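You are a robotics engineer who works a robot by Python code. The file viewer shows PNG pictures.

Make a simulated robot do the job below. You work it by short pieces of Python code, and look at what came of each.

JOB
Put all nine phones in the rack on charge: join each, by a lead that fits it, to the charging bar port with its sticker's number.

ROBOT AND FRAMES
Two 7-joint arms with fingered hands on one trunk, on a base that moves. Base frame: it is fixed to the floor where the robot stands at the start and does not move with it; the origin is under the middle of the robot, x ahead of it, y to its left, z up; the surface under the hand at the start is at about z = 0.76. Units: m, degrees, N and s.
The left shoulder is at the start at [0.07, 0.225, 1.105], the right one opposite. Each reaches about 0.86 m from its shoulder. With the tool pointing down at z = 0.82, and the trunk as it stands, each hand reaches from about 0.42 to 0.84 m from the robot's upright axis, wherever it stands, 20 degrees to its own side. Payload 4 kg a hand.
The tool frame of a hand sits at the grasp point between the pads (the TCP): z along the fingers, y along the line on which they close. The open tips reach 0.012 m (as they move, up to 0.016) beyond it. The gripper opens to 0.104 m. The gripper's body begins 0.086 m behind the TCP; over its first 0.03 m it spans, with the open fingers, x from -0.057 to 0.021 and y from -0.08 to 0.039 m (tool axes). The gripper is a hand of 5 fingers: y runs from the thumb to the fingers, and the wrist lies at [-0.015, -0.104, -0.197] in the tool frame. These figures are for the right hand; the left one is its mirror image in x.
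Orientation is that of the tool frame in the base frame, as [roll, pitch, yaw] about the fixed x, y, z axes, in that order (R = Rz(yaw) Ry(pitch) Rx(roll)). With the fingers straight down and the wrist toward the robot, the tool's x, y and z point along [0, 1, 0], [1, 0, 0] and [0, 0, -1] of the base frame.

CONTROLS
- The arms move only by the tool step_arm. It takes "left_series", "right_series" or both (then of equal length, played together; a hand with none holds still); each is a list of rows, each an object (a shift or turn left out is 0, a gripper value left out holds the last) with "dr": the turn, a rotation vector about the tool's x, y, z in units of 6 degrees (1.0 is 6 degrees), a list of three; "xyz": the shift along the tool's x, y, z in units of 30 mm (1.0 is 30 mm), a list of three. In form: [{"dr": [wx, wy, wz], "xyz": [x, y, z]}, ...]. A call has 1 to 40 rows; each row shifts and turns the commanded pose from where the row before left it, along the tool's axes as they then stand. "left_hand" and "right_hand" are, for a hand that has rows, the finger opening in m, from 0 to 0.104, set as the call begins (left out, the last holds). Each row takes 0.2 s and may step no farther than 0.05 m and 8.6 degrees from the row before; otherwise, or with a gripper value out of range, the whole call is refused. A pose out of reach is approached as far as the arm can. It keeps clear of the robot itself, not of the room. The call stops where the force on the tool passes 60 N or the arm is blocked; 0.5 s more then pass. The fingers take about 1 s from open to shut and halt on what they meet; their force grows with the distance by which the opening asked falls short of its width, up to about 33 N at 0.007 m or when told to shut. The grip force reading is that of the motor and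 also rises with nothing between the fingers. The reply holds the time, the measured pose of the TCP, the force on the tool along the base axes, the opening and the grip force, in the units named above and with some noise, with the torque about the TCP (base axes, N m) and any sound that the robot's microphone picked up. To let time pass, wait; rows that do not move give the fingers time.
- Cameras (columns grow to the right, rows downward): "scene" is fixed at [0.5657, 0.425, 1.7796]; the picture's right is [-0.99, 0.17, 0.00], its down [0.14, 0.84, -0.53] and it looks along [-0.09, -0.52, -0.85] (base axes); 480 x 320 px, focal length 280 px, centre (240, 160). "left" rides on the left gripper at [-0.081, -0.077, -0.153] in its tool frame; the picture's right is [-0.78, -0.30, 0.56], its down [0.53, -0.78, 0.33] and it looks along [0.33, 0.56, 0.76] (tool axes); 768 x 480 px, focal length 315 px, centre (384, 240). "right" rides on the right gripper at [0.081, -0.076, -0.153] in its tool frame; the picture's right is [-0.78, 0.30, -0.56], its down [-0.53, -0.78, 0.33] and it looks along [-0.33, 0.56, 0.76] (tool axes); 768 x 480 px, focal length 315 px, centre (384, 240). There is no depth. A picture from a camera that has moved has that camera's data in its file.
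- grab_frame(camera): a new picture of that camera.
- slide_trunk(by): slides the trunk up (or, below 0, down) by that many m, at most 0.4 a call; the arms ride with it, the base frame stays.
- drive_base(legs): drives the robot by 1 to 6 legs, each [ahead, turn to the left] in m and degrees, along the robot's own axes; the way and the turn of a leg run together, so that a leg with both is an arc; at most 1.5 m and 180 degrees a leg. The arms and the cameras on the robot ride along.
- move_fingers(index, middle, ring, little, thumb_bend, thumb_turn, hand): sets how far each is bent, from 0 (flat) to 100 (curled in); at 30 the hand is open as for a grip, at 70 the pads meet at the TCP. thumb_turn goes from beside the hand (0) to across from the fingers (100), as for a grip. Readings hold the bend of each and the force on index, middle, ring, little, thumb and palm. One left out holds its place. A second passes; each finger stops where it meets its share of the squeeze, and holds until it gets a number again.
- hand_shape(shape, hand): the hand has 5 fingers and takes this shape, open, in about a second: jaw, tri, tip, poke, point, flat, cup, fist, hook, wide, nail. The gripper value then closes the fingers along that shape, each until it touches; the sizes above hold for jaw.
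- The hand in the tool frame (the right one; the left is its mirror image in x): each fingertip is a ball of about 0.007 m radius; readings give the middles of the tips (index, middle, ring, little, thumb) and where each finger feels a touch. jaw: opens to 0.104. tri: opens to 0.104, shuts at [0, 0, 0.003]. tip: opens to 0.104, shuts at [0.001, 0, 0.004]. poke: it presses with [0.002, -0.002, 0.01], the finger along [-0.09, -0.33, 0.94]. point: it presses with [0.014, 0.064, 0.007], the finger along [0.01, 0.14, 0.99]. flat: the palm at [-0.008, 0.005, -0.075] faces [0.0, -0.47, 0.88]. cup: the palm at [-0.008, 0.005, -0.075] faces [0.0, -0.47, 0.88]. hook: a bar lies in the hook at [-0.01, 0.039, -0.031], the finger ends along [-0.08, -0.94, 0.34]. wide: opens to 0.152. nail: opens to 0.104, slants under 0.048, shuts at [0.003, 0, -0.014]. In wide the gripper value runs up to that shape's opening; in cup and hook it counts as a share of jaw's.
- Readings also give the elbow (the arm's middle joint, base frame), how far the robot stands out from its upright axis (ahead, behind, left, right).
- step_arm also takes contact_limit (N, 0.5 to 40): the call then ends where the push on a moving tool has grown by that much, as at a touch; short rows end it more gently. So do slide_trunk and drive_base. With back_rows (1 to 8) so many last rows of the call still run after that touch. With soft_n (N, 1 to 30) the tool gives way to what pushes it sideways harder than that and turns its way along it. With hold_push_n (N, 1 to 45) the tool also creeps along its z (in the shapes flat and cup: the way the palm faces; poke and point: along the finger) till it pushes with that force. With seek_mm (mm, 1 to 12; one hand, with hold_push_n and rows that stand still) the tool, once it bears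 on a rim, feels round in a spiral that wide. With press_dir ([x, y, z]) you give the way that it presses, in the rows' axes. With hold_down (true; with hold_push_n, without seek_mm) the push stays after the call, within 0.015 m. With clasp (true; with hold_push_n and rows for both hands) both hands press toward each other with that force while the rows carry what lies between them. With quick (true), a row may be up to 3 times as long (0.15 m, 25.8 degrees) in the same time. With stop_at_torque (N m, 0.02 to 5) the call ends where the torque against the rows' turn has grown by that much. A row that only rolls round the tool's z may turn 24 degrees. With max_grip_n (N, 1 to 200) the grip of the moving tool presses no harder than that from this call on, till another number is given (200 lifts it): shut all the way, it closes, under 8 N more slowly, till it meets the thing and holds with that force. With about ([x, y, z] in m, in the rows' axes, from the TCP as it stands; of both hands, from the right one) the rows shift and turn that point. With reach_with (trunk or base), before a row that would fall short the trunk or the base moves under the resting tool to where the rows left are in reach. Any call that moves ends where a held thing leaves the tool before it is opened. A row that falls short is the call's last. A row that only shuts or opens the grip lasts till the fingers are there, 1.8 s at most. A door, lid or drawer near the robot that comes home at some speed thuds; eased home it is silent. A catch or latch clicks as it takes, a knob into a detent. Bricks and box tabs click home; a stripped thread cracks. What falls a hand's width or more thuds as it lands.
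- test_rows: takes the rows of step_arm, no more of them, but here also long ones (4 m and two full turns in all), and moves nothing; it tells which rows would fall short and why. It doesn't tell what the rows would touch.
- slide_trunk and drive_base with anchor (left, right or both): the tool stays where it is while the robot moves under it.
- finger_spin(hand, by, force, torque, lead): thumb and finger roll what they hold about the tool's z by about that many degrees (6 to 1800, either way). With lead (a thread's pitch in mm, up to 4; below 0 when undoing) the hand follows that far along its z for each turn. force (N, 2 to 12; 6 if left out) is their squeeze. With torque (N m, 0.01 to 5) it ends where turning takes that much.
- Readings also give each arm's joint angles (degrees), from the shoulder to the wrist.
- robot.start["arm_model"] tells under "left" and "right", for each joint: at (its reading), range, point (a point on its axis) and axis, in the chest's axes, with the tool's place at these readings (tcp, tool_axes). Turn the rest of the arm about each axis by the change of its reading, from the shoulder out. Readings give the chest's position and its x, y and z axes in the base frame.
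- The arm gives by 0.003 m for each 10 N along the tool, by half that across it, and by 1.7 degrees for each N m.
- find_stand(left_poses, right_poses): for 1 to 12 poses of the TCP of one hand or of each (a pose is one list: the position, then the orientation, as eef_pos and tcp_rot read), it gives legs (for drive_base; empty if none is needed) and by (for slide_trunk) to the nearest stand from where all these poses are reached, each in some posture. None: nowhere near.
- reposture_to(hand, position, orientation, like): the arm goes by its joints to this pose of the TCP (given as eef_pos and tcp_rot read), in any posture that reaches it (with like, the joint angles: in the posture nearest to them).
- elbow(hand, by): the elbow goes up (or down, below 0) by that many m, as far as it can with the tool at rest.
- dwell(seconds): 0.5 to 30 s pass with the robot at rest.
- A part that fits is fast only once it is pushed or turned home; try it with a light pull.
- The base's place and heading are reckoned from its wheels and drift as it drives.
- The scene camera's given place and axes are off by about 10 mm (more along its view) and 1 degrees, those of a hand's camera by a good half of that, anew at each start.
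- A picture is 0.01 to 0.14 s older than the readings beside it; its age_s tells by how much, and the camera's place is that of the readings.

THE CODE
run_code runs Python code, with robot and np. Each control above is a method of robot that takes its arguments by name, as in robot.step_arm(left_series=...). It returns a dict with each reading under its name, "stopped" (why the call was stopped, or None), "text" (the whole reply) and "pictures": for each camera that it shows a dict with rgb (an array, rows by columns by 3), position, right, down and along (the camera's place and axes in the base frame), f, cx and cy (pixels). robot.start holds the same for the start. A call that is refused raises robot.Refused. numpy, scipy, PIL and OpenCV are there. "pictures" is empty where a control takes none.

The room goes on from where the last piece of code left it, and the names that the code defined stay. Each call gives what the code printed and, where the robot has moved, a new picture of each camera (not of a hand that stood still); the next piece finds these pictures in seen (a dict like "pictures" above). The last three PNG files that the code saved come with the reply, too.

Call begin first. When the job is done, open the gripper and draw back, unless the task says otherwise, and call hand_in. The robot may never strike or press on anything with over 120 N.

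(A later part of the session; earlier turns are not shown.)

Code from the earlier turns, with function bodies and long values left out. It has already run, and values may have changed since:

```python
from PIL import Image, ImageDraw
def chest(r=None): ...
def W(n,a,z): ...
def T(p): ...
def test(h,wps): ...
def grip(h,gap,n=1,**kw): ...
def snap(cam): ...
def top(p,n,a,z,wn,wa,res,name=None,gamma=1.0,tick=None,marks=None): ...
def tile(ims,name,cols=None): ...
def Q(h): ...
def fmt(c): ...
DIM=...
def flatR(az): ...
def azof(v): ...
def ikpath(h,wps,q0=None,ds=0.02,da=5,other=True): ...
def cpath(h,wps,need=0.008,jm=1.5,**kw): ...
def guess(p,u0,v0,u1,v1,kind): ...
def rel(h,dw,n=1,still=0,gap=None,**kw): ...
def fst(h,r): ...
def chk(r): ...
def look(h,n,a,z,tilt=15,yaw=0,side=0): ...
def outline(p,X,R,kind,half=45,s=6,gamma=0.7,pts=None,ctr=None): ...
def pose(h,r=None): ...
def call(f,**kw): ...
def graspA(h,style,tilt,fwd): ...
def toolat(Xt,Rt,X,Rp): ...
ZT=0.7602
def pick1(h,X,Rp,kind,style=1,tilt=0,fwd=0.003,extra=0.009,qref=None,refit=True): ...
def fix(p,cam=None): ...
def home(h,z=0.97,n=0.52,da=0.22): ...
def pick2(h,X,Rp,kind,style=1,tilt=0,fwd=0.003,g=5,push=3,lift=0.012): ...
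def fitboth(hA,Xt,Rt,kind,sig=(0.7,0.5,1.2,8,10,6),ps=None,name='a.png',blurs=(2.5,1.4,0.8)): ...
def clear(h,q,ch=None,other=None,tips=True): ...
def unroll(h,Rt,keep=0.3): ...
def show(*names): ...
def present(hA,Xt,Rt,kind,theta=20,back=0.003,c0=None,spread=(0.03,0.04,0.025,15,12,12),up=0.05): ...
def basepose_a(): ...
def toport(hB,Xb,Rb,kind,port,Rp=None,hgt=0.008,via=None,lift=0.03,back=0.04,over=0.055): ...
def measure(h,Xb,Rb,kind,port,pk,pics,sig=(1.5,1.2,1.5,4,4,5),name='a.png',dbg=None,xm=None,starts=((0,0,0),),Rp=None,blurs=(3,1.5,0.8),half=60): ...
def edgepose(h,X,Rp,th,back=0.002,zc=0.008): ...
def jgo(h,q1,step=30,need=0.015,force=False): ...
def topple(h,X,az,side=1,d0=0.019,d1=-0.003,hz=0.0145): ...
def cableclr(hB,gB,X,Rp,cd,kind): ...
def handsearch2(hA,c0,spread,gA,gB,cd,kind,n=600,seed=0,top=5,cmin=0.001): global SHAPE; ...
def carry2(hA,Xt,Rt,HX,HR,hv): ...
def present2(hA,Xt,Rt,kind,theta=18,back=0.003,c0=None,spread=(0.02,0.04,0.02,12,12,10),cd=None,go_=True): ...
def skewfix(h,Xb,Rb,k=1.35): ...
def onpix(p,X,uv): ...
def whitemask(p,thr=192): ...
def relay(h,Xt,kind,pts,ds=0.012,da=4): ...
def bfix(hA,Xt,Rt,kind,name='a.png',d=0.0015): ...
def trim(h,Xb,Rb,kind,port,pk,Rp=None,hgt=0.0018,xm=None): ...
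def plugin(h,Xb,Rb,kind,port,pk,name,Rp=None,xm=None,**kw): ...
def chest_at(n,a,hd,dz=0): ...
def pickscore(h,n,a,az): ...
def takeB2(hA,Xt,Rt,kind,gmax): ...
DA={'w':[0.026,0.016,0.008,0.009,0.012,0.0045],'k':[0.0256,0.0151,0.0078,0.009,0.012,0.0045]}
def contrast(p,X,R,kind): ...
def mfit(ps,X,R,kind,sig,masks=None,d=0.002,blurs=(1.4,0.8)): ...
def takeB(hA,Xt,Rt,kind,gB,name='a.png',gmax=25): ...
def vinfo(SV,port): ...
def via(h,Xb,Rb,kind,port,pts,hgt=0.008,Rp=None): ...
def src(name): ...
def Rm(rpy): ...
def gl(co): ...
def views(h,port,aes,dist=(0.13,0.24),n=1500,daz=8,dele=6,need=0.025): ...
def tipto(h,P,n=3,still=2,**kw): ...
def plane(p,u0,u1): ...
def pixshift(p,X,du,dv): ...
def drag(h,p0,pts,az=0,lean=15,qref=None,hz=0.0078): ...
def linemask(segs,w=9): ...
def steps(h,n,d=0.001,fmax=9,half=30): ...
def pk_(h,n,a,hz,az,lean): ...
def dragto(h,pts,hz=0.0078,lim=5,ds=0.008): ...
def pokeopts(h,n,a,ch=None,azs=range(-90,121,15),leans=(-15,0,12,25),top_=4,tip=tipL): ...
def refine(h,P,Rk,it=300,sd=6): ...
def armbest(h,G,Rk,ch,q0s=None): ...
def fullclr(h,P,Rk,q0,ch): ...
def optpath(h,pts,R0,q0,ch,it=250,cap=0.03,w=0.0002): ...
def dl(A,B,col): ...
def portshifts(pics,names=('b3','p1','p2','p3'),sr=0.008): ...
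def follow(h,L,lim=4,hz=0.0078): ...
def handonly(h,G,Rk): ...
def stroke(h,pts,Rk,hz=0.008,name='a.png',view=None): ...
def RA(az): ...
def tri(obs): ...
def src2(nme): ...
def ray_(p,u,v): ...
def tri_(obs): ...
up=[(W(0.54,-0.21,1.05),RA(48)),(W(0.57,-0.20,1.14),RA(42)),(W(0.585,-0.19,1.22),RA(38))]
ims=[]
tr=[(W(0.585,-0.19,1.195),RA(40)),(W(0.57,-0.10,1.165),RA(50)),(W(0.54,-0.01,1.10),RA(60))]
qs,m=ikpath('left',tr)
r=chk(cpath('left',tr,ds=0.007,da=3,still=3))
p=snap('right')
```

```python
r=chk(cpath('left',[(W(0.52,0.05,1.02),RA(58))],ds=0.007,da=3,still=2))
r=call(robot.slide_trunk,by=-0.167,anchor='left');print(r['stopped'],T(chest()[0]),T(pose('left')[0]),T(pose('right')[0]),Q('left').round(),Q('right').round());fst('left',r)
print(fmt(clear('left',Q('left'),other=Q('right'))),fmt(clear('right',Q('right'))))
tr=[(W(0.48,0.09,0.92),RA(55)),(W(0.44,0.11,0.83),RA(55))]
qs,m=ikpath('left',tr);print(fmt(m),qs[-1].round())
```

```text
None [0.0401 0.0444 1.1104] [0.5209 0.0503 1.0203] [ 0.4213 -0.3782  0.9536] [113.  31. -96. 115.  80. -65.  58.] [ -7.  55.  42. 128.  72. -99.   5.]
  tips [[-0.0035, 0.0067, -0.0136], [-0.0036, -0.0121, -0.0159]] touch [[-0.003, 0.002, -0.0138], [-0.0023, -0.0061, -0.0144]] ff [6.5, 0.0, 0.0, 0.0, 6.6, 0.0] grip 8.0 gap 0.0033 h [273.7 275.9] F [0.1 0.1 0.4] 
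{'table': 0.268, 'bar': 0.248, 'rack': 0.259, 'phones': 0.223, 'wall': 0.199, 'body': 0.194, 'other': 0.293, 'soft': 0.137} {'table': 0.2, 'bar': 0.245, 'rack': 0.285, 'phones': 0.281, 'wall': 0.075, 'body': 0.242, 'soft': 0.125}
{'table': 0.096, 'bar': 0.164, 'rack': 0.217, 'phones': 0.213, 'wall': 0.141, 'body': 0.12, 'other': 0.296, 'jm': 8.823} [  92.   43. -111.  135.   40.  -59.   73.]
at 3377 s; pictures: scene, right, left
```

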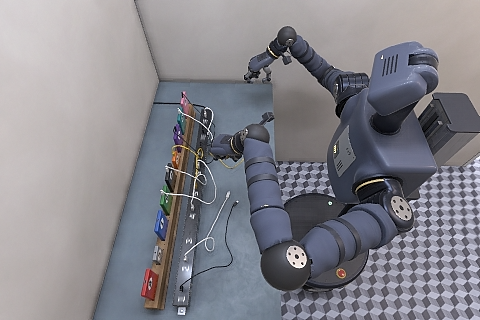

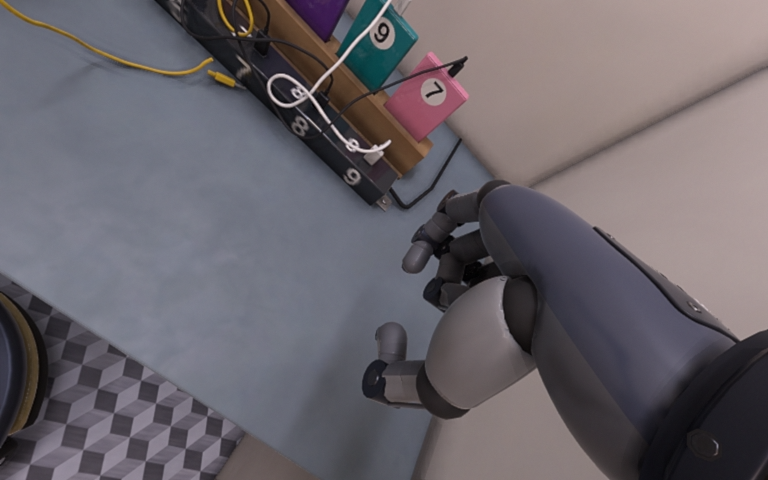

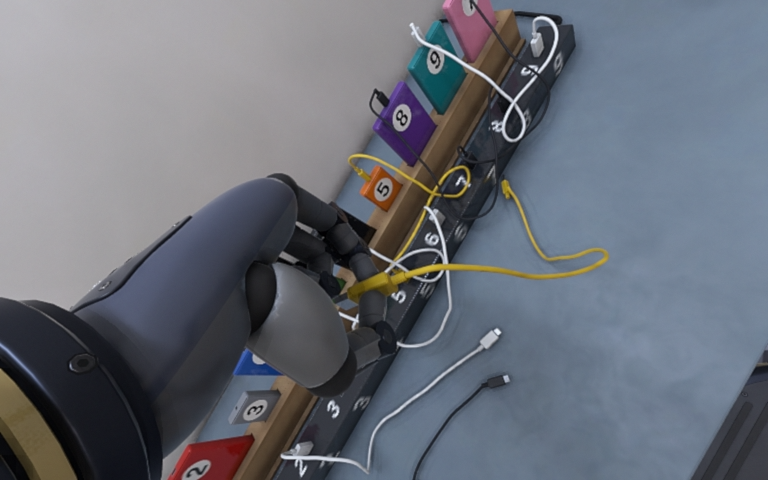

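```python
tr=[(W(0.47,0.10,0.93),RA(55)),(W(0.44,0.12,0.84),RA(52))]
r=chk(cpath('left',tr,ds=0.007,da=3,still=3));fst('left',r)
p=snap('right');Image.fromarray(p['rgb']).save('a.png');print(Q('left').round())
```

```text
tips [[-0.0035, 0.0067, -0.0136], [-0.0036, -0.0121, -0.0159]] touch [[-0.0032, 0.0017, -0.0132], [-0.0022, -0.006, -0.0135]] ff [6.8, 0.0, 0.0, 0.0, 6.8, 0.0] grip 7.5 gap 0.0033 h [93.7 96.1] F [-0.1  0.4 -0. ] 
[  92.   46. -110.  136.   43.  -57.   67.]
at 3389 s; pictures: scene, left, a.png
```

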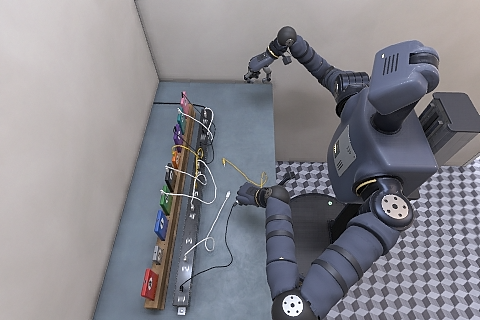

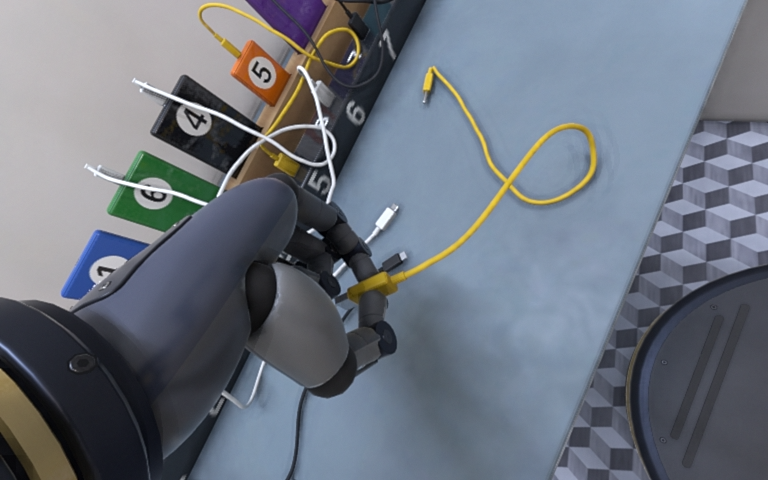

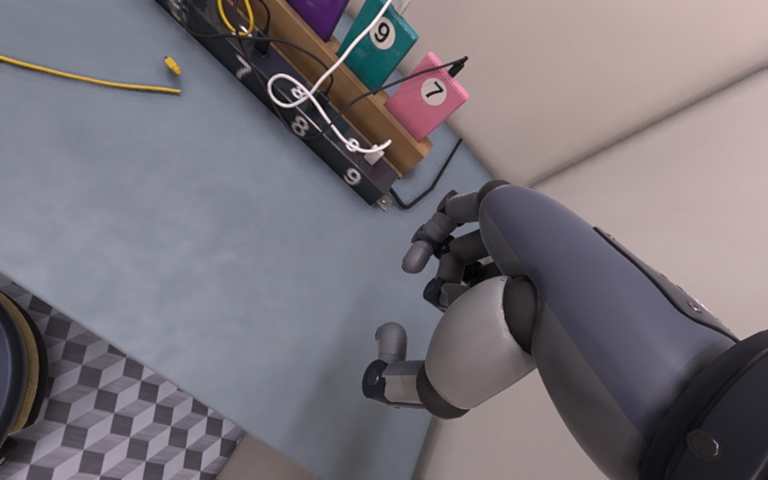

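```python
h='left'
r=chk(cpath(h,[(W(0.425,0.115,0.80),RA(50)),(W(0.425,0.115,ZT+0.006),RA(50))],ds=0.007,da=3,still=2));fst(h,r)
r=rel(h,[0,0,-0.014],14,contact_limit=1.8);fst(h,r)
p0=snap(h)
r=grip(h,0.026,5,max_grip_n=200);fst(h,r)
p1=snap(h)
tile([Image.fromarray(q['rgb']).crop((250,180,510,400)).resize((780,660),Image.LANCZOS) for q in(p0,p1)],'a.png',2)
```

```text
tips [[-0.0035, 0.0067, -0.0136], [-0.0033, -0.0115, -0.0149]] touch [[-0.0035, 0.0024, -0.0125], [-0.0018, -0.0053, -0.0135]] ff [6.8, 0.1, 0.0, 0.0, 6.7, 0.0] grip 7.9 gap 0.0033 h [18.4 19.7] F [-0.2  0.1 -0.4] 
  tips [[-0.0041, 0.0059, -0.0139], [-0.0018, -0.0119, -0.0141]] touch [[-0.0018, 0.0021, -0.0126], [-0.0027, -0.007, -0.014]] ff [6.6, 0.1, 0.1, 0.0, 6.6, 0.0] grip 7.9 gap 0.0031 h [10.6 10.7] F [0.  0.8 0.2] stopped in row 11 (left hand): the force on the tool changed by as much as was asked; the commanded pose now lies on the row's line, as far along as the tool got
  tips [[-0.0025, 0.0204, -0.013], [-0.002, -0.0207, -0.0145]] touch [] ff [0.0, 0.1, 0.0, 0.0, 0.0, 0.0] grip 0.0 gap 0.0259 h [ 9.7 11.1] F [0.1 0.  0. ]
at 3403 s; pictures: scene, left, a.png
```

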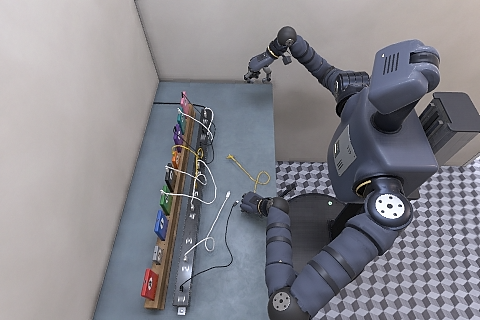

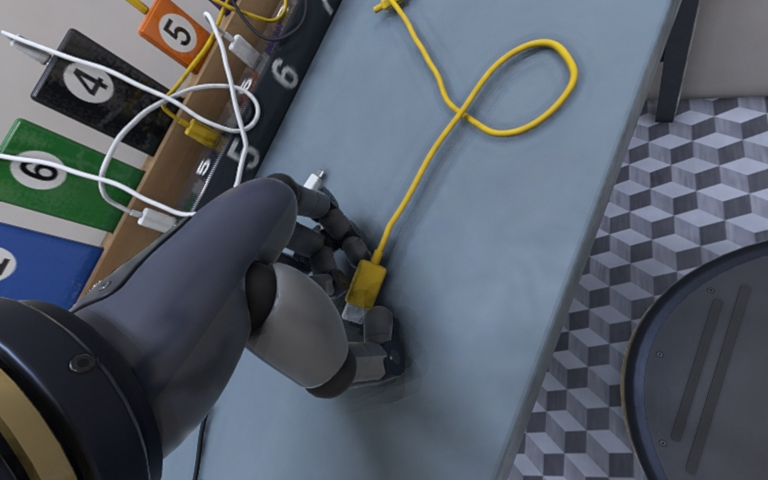

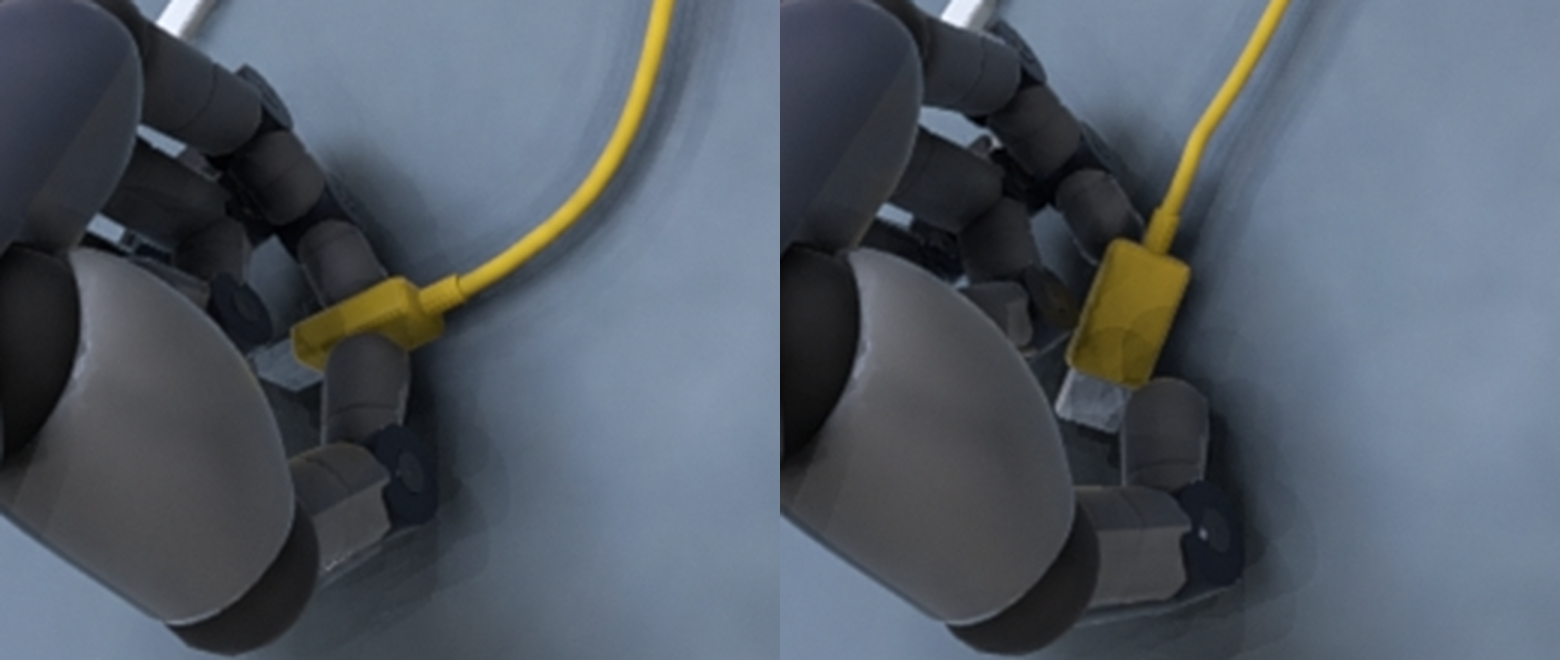

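```python
r=grip(h,0.036,3);r=chk(rel(h,[0,0,0.03],6,0));r=chk(rel(h,[0,0,0.08],5,1))
p=look('left',0.48,0.03,1.05,tilt=5)
top(p,0.52,0.03,ZT+0.005,0.42,0.62,0.0005,'a.png',0.8)
print(Q('left').round())
```

```text
[ 64.  30. -71. 122.  58. -89. 118.]
at 3420 s; pictures: scene, left, a.png
```

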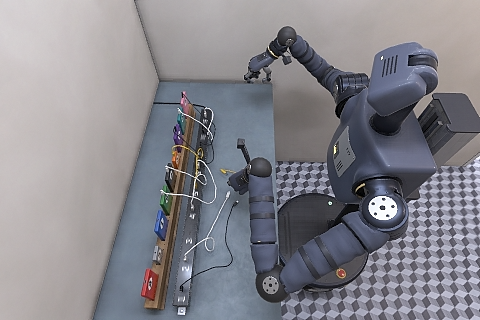

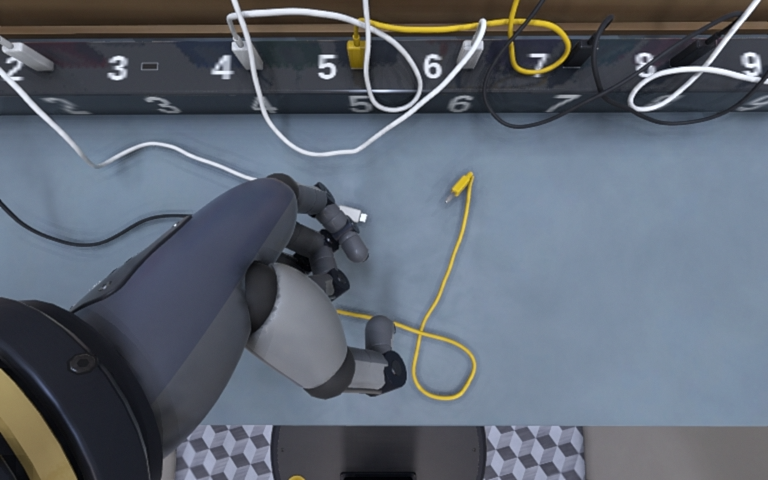

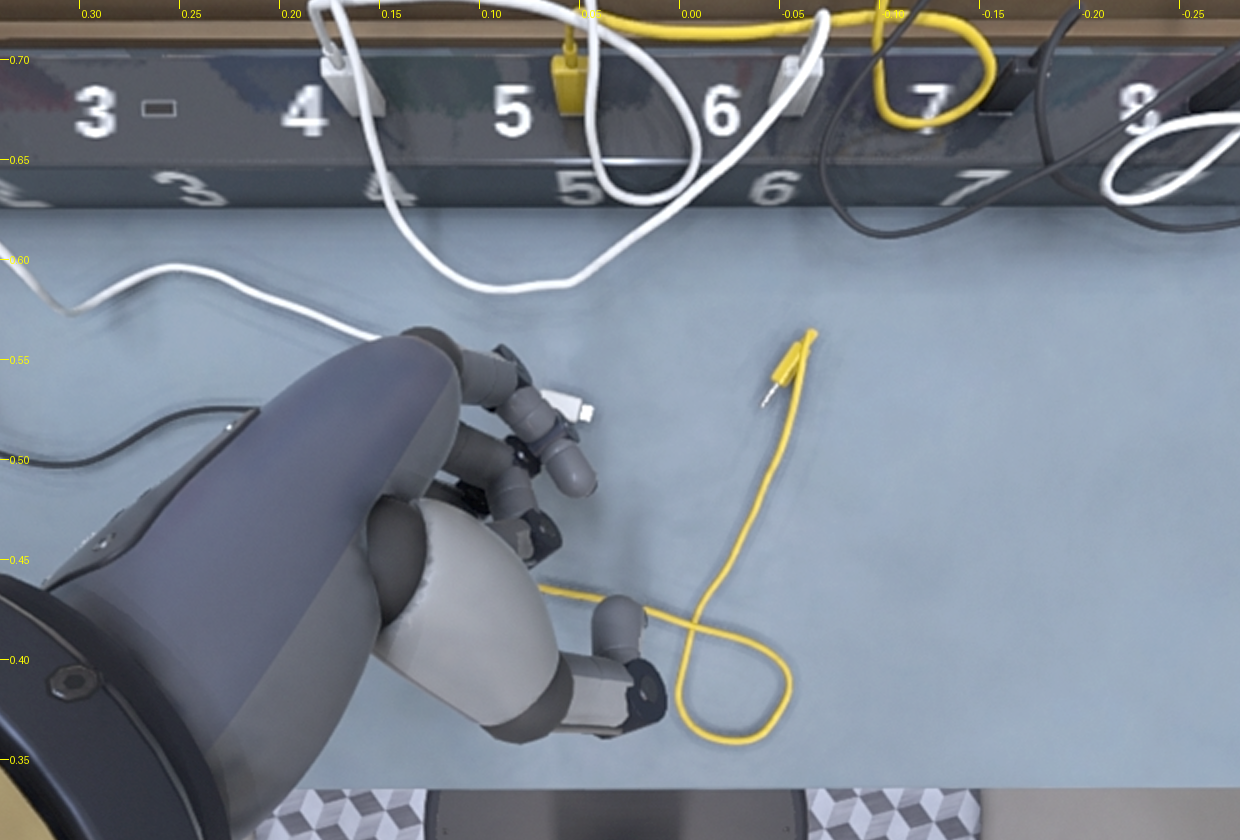

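```python
print(src2('portshifts'));print(src2('fix'));print(src2('register'))
try: portshifts([p])
except Exception as e: print(e)
home('left',1.04,da=0.22)
p=look('right',0.46,0.08,1.03,tilt=5)
top(p,0.50,0.10,ZT+0.005,0.40,0.55,0.0005,'a.png',0.8)
try: portshifts([p])
except Exception as e: print(e)
```

```text
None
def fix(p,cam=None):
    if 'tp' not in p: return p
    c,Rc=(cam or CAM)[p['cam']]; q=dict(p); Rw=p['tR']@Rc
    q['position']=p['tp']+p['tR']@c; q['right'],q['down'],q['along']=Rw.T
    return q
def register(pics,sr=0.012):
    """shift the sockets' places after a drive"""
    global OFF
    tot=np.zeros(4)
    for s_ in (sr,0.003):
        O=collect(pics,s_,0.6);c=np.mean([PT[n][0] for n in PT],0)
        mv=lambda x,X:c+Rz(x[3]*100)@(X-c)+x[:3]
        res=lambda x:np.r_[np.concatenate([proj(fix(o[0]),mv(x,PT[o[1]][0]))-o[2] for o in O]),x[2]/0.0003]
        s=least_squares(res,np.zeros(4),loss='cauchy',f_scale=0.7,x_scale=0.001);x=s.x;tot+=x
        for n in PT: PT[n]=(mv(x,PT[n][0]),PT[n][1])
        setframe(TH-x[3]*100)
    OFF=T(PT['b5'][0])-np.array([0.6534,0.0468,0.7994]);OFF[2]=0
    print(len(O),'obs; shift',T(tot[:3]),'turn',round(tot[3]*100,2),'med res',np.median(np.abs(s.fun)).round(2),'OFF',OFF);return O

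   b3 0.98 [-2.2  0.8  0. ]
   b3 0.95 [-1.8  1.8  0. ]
at 3445 s; pictures: scene, right, left, a.png
```

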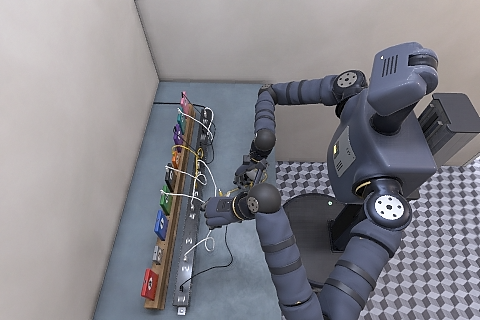

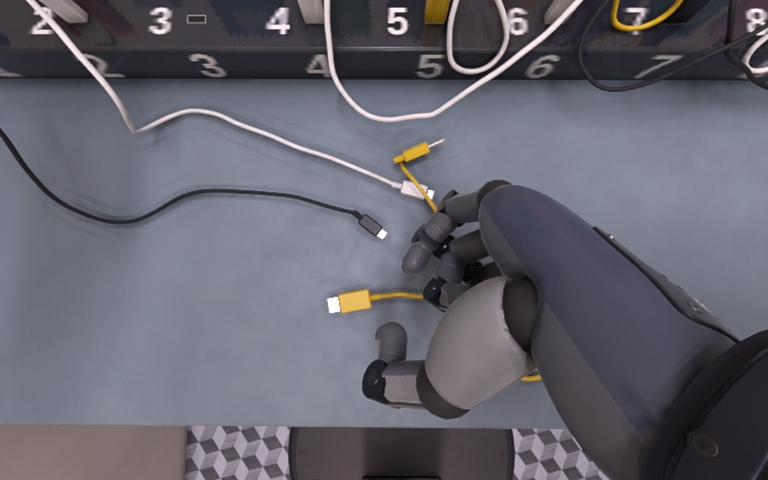

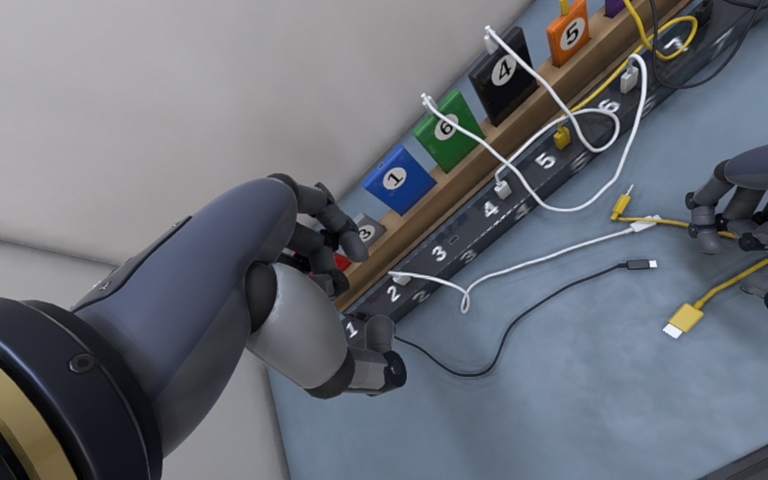

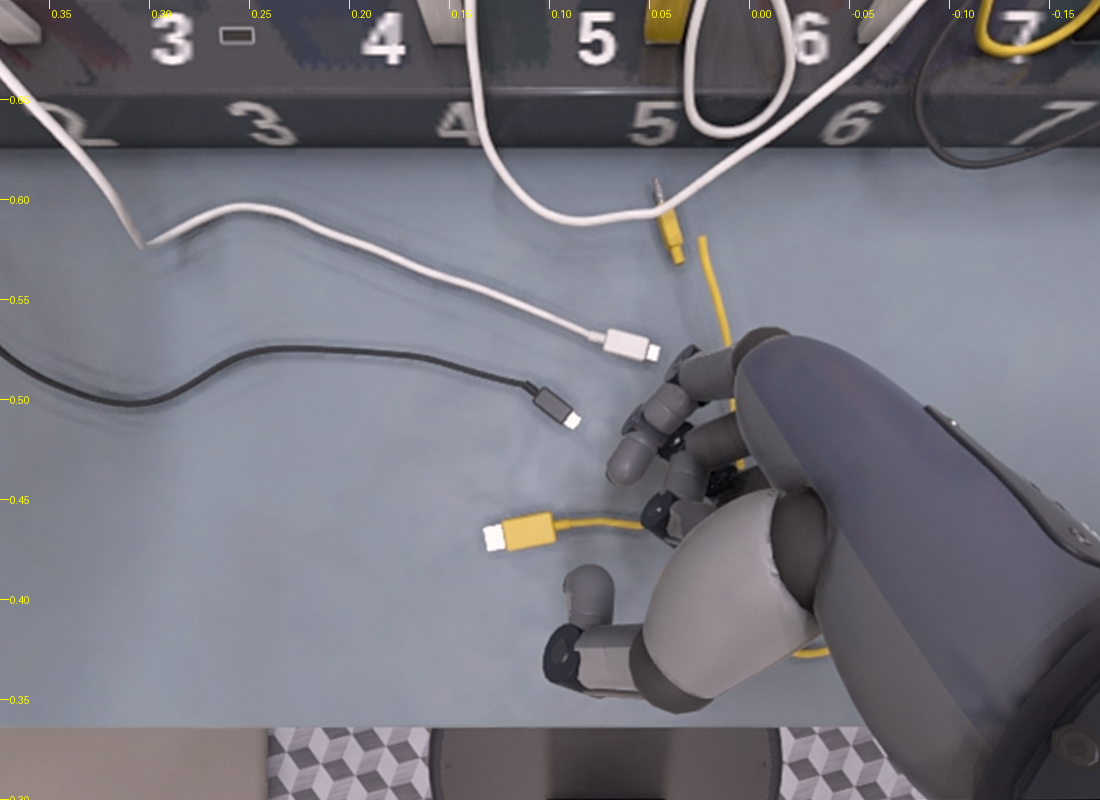

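```python
kind='A';DIM['A']=list(DA['w'])
p=seen['right'] if False else snap('right')
X,R=guess(p,355,301,333,305,kind);X,R=mfit([fix(p)],X,R,kind,(3,3,0,0,0,8));az=azof(R[:,0]);print(T(X),az)
sc,q=pickscore('right',T(X)[0],T(X)[1],az);print(sc,q.round())
outline(fix(p),X,R,kind,60,5).save('a.png')
for daz in(-15,-25): print(daz,pickscore('right',T(X)[0],T(X)[1],az+daz)[0])
```

```text
mfit [5.1, 5.1, 5.0, 5.1, 5.1] [ 0.7 -0.3] contrast 0.33
[0.4346 0.1104 0.7642] 101.4421667039103
0.7546486358636149 [  82.   -6. -110.   66.  123.  -89. -124.]
-15 0.955660375551712
-25 1.099738038441278
at 3448 s; pictures: a.png
```

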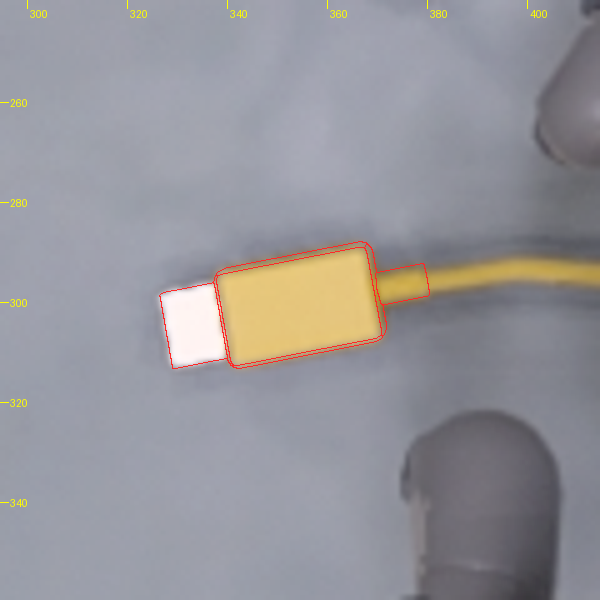

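```python
X,R,im=pick1('right',X,R,kind,qref=q);im.save('a.png');print(T(X),azof(R[:,0]),Q('right').round(),fmt(clear('right',Q('right'),other=Q('left'))))
```

```text
mfit [6.1, 6.2, 6.2, 6.2, 6.1] [-1.2  0.4] contrast -0.27
[0.4345 0.1092 0.7642] 101.29814130328886 [  80.   -4. -101.   68.  117.  -94. -120.] {'table': 0.023, 'bar': 0.136, 'rack': 0.172, 'phones': 0.159, 'wall': 0.35, 'body': 0.197, 'other': 0.078, 'soft': 0.034}
at 3474 s; pictures: scene, right, a.png
```

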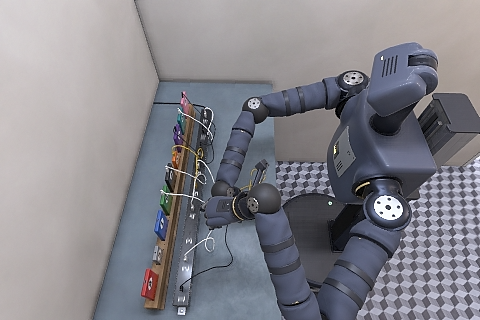

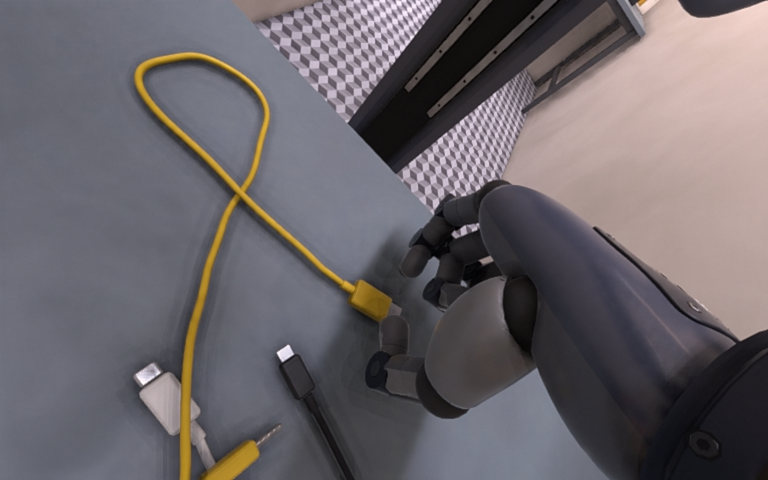

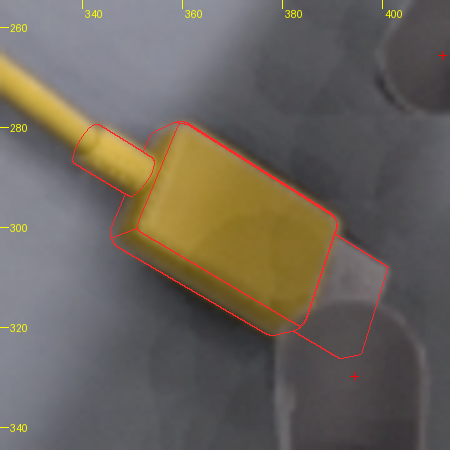

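```python
Xt,Rt,im=pick2('right',X,R,kind);im.save('a.png')
```

```text
tips [[0.0017, 0.0197, -0.0142], [0.0014, -0.0198, -0.0155]] touch [[0.0067, 0.0148, -0.0066]] ff [1.2, 0.1, 0.1, 0.0, 0.0, 0.0] grip 0.2 gap 0.0249 h [7.6 9. ] F [ 0.2 -0.7  1.8] stopped in row 8 (right hand): the force on the tool changed by as much as was asked; the commanded pose now lies on the row's line, as far along as the tool got
  tips [[0.0023, 0.0206, -0.014], [0.0014, -0.0198, -0.0155]] touch [[0.0055, 0.0164, -0.0066]] ff [3.0, 0.1, 0.1, 0.0, 0.0, 0.1] grip 0.0 gap 0.0256 h [7.2 8.7] F [-0.2 -0.1  2.4] 
  tips [[0.0024, 0.013, -0.0138], [0.0032, -0.0154, -0.0149]] touch [[0.0026, 0.0109, -0.0096], [0.003, -0.0086, -0.0137]] ff [7.6, 0.0, 0.0, 0.1, 4.6, 0.1] grip 5.0 gap 0.0119 h [7.2 8.3] F [-0.4 -0.4  2.2] 
  tips [[0.0024, 0.013, -0.0138], [0.0032, -0.0154, -0.0149]] touch [[0.0024, 0.0061, -0.0116], [0.0032, -0.0087, -0.0151]] ff [4.2, 0.0, 0.0, 0.1, 4.1, 0.0] grip 4.7 gap 0.0118 h [18.2 19.4] F [-0.3 -0.3  0. ] 
fit2 A x -0.6(0.1) y 0.5(0.1) z 0.2(0.2) R -5.4(0.7) P -2.7(0.4) Y 1.1(0.2) rms 6.9 
  in hand [ 0.0067 -0.0004 -0.0108]
at 3483 s; pictures: scene, right, a.png
```

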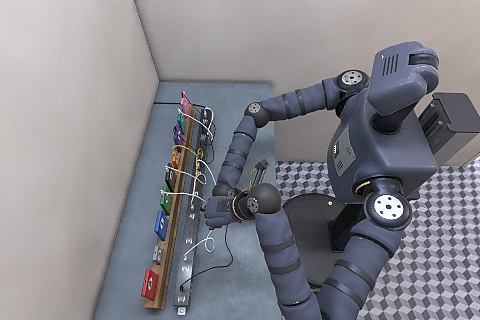

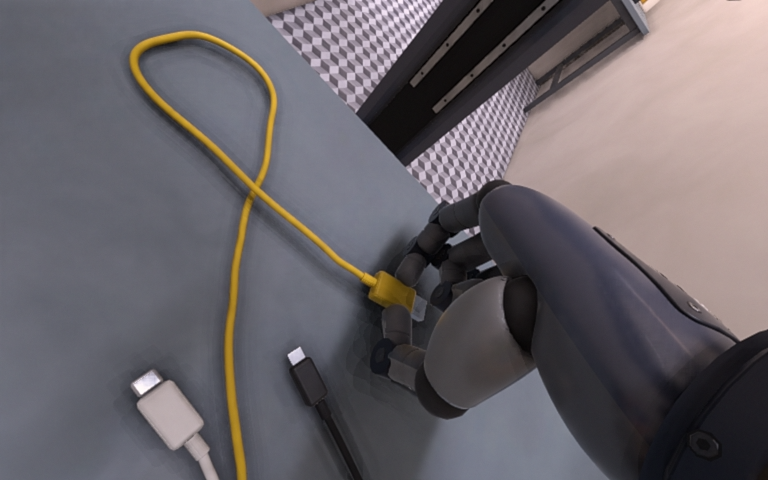

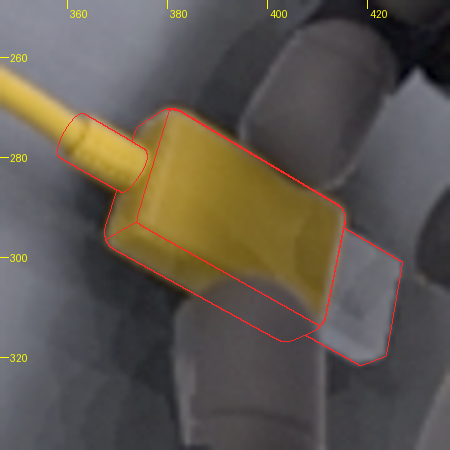

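```python
pts=[(0.44,0.08,0.08,100),(0.46,0.02,0.18,85),(0.50,-0.08,0.28,50),(0.53,-0.17,0.33,10),(0.54,-0.19,0.35,-20)]
g=graspA('right',1,0,0)[1];wps=[toolat(Xt,g,W(n,a,ZT+z),flatR(az)) for n,a,z,az in pts]
for k in range(1,6):
    qs,m=ikpath('right',wps[:k]);print(fmt(m),qs[-1].round())
print(test('right',wps)[:300])
```

```text
{'table': 0.047, 'bar': 0.136, 'rack': 0.174, 'phones': 0.16, 'wall': 0.344, 'body': 0.196, 'other': 0.083, 'jm': 13.121} [  79.    3.  -91.   76.  114. -102. -113.]
{'table': 0.047, 'bar': 0.136, 'rack': 0.174, 'phones': 0.16, 'wall': 0.285, 'body': 0.196, 'other': 0.083, 'jm': 10.944} [  87.   16.  -84.   85.  123. -104. -100.]
{'table': 0.047, 'bar': 0.136, 'rack': 0.174, 'phones': 0.16, 'wall': 0.181, 'body': 0.196, 'other': 0.083, 'jm': 10.944} [  96.   35.  -78.   85.  131. -101.  -80.]
{'table': 0.047, 'bar': 0.136, 'rack': 0.174, 'phones': 0.16, 'wall': 0.108, 'body': 0.196, 'other': 0.083, 'jm': 10.944} [102.  52. -78.  86. 129. -92. -56.]
{'table': 0.047, 'bar': 0.136, 'rack': 0.174, 'phones': 0.16, 'wall': 0.081, 'body': 0.196, 'other': 0.083, 'jm': 10.944} [107.  59. -80.  94. 120. -82. -30.]
every row is in reach
right fingertips at the last pose, as now bent (base frame): [[0.499, -0.292, 1.112], [0.501, -0.312, 1.155], [0.514, -0.322, 1.162], [0.523, -0.329, 1.167], [0.484, -0.315, 1.113]]
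at 3487 s; pictures: scene
```

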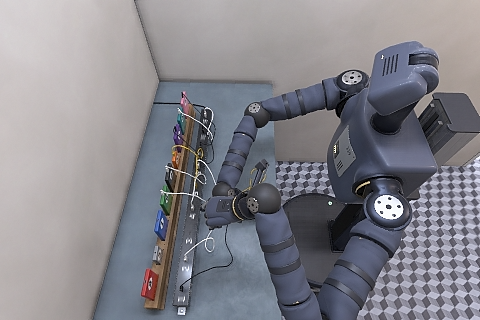

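```python
r=relay('right',Xt,kind,[(0.44,0.08,0.08,100),(0.46,0.02,0.18,85),(0.50,-0.07,0.28,50)],ds=0.01,da=4)
print(Q('right').round(),fmt(clear('right',Q('right'),other=Q('left'))))
pl=snap('left');Image.fromarray(pl['rgb']).save('a.png')
```

```text
relay {'table': 0.047, 'bar': 0.136, 'rack': 0.174, 'phones': 0.16, 'wall': 0.188, 'body': 0.196, 'other': 0.083, 'jm': 10.944} [  96.   34.  -78.   85.  131. -101.  -79.]
  tips [[0.0024, 0.013, -0.0138], [0.0032, -0.0154, -0.0149]] touch [[0.0019, 0.0063, -0.012], [0.0035, -0.0086, -0.0137]] ff [4.3, 0.0, 0.0, 0.0, 4.3, 0.0] grip 4.6 gap 0.0122 h [283.  284.1] F [-0.4 -0.   0.5] 
[  94.   33.  -77.   85.  130. -101.  -79.] {'table': 0.277, 'bar': 0.26, 'rack': 0.27, 'phones': 0.232, 'wall': 0.19, 'body': 0.277, 'other': 0.208, 'soft': 0.13}
at 3498 s; pictures: scene, right, a.png
```

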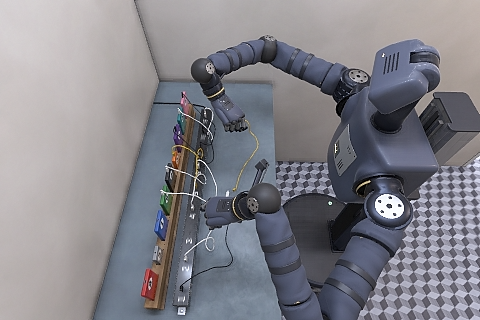

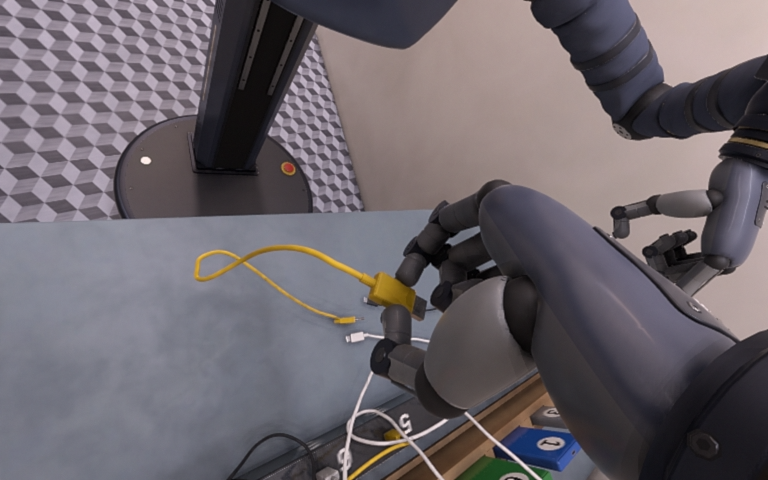

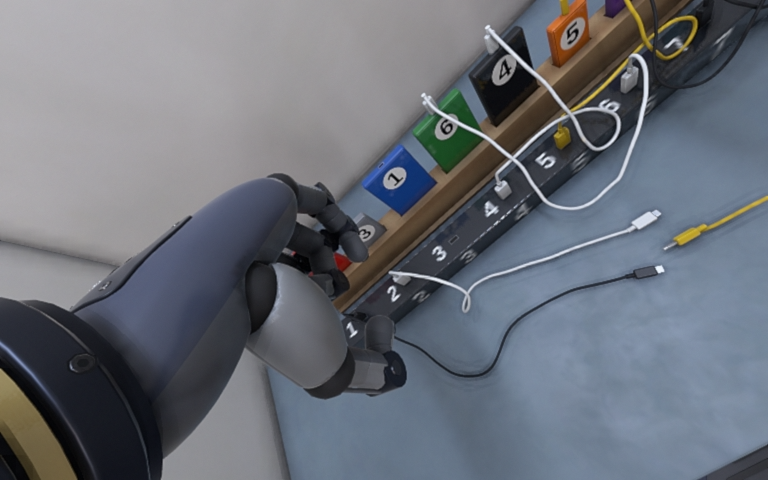

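```python
g=graspA('right',1,0,0)[1]
for pts in([(0.53,-0.08,0.36,20),(0.55,-0.08,0.45,-10)],[(0.53,-0.10,0.36,20),(0.56,-0.13,0.45,0)],[(0.53,-0.08,0.36,10),(0.56,-0.08,0.45,-30)]):
    wps=[toolat(Xt,g,W(n,a,ZT+z),flatR(az)) for n,a,z,az in pts]
    qs,m=ikpath('right',wps);print(fmt(m),qs[-1].round(),test('right',wps)[:60])
print(src2('carry2'));print(src2('setelbow'));print(src2('approachB'))
```

```text
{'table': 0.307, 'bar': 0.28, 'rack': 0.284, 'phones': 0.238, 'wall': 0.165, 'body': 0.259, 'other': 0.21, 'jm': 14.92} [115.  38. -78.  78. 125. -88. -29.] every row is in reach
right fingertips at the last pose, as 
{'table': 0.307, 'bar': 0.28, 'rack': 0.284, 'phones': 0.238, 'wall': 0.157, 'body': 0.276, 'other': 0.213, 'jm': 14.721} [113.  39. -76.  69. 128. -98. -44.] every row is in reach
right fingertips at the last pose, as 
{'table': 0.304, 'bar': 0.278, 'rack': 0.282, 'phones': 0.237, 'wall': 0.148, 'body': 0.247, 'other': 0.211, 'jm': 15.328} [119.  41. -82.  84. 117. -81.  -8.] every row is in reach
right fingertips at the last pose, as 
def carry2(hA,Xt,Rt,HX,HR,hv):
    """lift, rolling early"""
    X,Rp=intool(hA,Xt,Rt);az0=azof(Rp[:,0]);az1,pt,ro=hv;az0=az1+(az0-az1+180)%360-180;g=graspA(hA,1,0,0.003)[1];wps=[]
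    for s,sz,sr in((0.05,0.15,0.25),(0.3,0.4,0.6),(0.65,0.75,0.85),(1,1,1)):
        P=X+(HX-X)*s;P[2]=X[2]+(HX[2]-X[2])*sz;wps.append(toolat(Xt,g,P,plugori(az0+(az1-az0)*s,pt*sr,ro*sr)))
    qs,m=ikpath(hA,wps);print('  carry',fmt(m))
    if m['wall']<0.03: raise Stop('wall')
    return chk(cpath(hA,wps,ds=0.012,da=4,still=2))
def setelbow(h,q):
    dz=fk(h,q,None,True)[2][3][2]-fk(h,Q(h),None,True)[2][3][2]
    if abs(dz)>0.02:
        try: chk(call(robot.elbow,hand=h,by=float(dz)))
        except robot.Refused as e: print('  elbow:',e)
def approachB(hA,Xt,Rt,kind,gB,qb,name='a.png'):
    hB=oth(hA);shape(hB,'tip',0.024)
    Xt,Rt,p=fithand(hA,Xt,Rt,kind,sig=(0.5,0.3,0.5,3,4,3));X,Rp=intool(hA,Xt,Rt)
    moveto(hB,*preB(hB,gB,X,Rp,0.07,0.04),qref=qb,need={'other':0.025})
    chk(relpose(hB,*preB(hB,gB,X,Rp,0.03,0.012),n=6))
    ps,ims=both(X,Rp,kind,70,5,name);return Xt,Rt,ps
at 3503 s; pictures: scene
```

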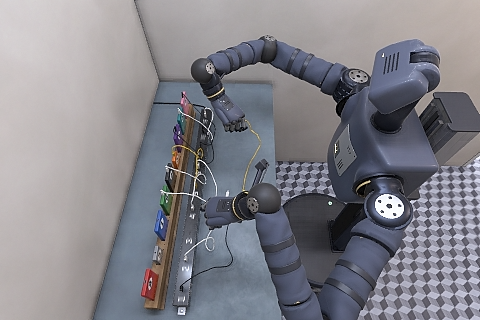

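```python
r=relay('right',Xt,kind,[(0.53,-0.10,0.36,20),(0.56,-0.14,0.45,0)],ds=0.01,da=4)
print(Q('right').round(),fmt(clear('right',Q('right'),other=Q('left'))))
i0=Image.fromarray(snap('right')['rgb'])
r=relay('right',Xt,kind,[(0.56,-0.14,0.42,0),(0.555,-0.04,0.385,-10),(0.54,0.05,0.31,-25)],ds=0.008,da=4)
print(Q('right').round(),fmt(clear('right',Q('right'),other=Q('left'))))
i1=Image.fromarray(snap('right')['rgb']);tile([i0,i1],'a.png',2)
```

```text
relay {'table': 0.307, 'bar': 0.28, 'rack': 0.284, 'phones': 0.238, 'wall': 0.156, 'body': 0.278, 'other': 0.213, 'jm': 14.721} [113.  40. -76.  69. 128. -98. -45.]
  tips [[0.0024, 0.013, -0.0138], [0.0032, -0.0154, -0.0149]] touch [[0.0021, 0.0068, -0.0119], [0.0024, -0.0088, -0.0145]] ff [4.2, 0.0, 0.0, 0.0, 4.3, 0.0] grip 4.9 gap 0.0122 h [452. 453.] F [-0.2 -0.2  0.1] 
[ 114.   38.  -76.   67.  128. -100.  -45.] {'table': 0.351, 'bar': 0.409, 'rack': 0.399, 'phones': 0.332, 'wall': 0.164, 'body': 0.275, 'other': 0.295, 'soft': 0.247}
  relay {'table': 0.325, 'bar': 0.295, 'rack': 0.289, 'phones': 0.228, 'wall': 0.152, 'body': 0.228, 'other': 0.134, 'jm': 16.877} [109.  31. -89.  98. 106. -62.   4.]
  tips [[0.0024, 0.013, -0.0138], [0.0032, -0.0154, -0.0149]] touch [[0.0019, 0.0073, -0.0135], [0.0021, -0.0088, -0.0139]] ff [4.3, 0.1, 0.0, 0.0, 4.2, 0.0] grip 5.0 gap 0.0123 h [312.7 313.9] F [0.2 0.  0. ] 
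[109.  31. -89.  99. 106. -62.   4.] {'table': 0.307, 'bar': 0.279, 'rack': 0.282, 'phones': 0.229, 'wall': 0.201, 'body': 0.228, 'other': 0.135, 'soft': 0.14}
at 3517 s; pictures: scene, right, a.png
```

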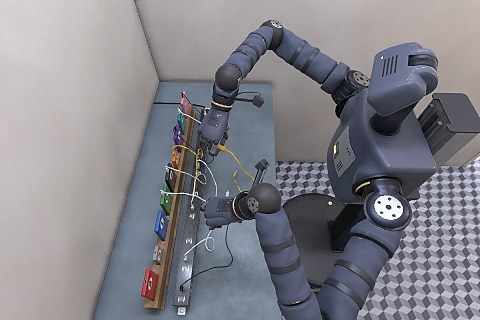

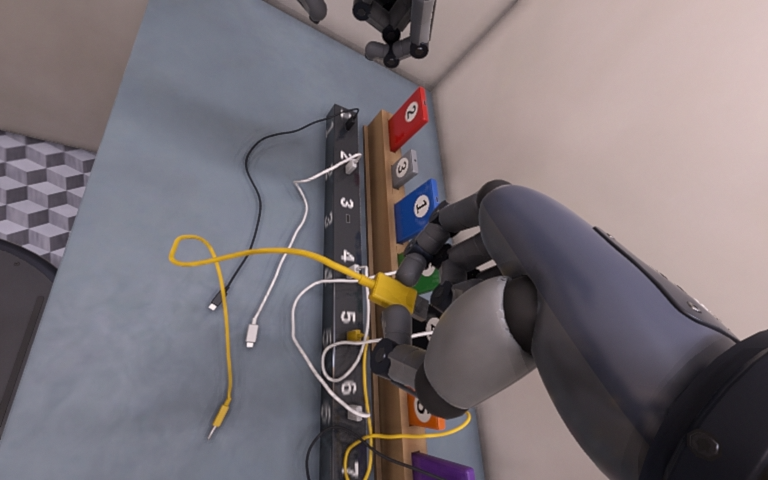

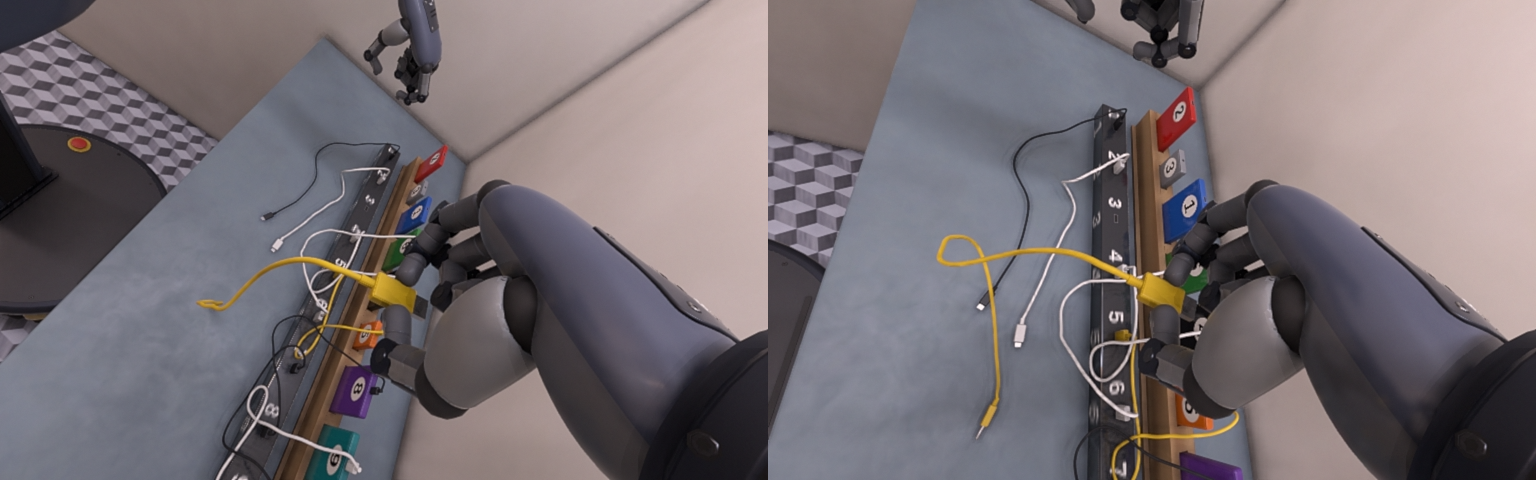

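```python
hA,hB,kind='right','left','A'
Xt,Rt,gB=present2(hA,Xt,Rt,kind,theta=16,c0=[0.52,0.11,0.93,-42,8,62])
Xt,Rt=fitboth(hA,Xt,Rt,kind,sig=(0.7,0.5,0.8,5,5,4),blurs=(1.4,0.8))[:2]
```

```text
200
  1.10 cc 0.0073 [  0.527   0.104   0.918 -45.181  12.965  64.991] [ 10.  19. -40. 118.  -7. -12.  41.] [  33.   48.  -39.  110.  126.  -48. -119.] [ 0.58 -0.56  0.59]
  carry {'table': 0.051, 'bar': 0.145, 'rack': 0.176, 'phones': 0.173, 'wall': 0.123, 'body': 0.085, 'other': 0.144, 'jm': 21.861}
  tips [[0.0024, 0.013, -0.0138], [0.0032, -0.0154, -0.0149]] touch [[0.0016, 0.0065, -0.0127], [0.003, -0.0092, -0.0142]] ff [4.0, 0.1, 0.1, 0.0, 4.3, 0.0] grip 4.9 gap 0.0123 h [169.  144.5] F [-0.3 -0.6 -0.3] 
fit2 A x 0.8(0.1) y 0.1(0.1) z -1.0(0.2) R -3.3(0.4) P -9.4(0.4) Y -0.6(0.3) rms 9.2 
  in A [ 0.0058 -0.0004 -0.0099] [ -8.7 -12.    1.8]
fit2 A x 0.0(0.0) y 0.3(0.0) z -0.3(0.0) R 2.1(0.4) P 1.3(0.2) Y 0.9(0.2) rms 8.0
at 3538 s; pictures: scene, right, left, a.png
```

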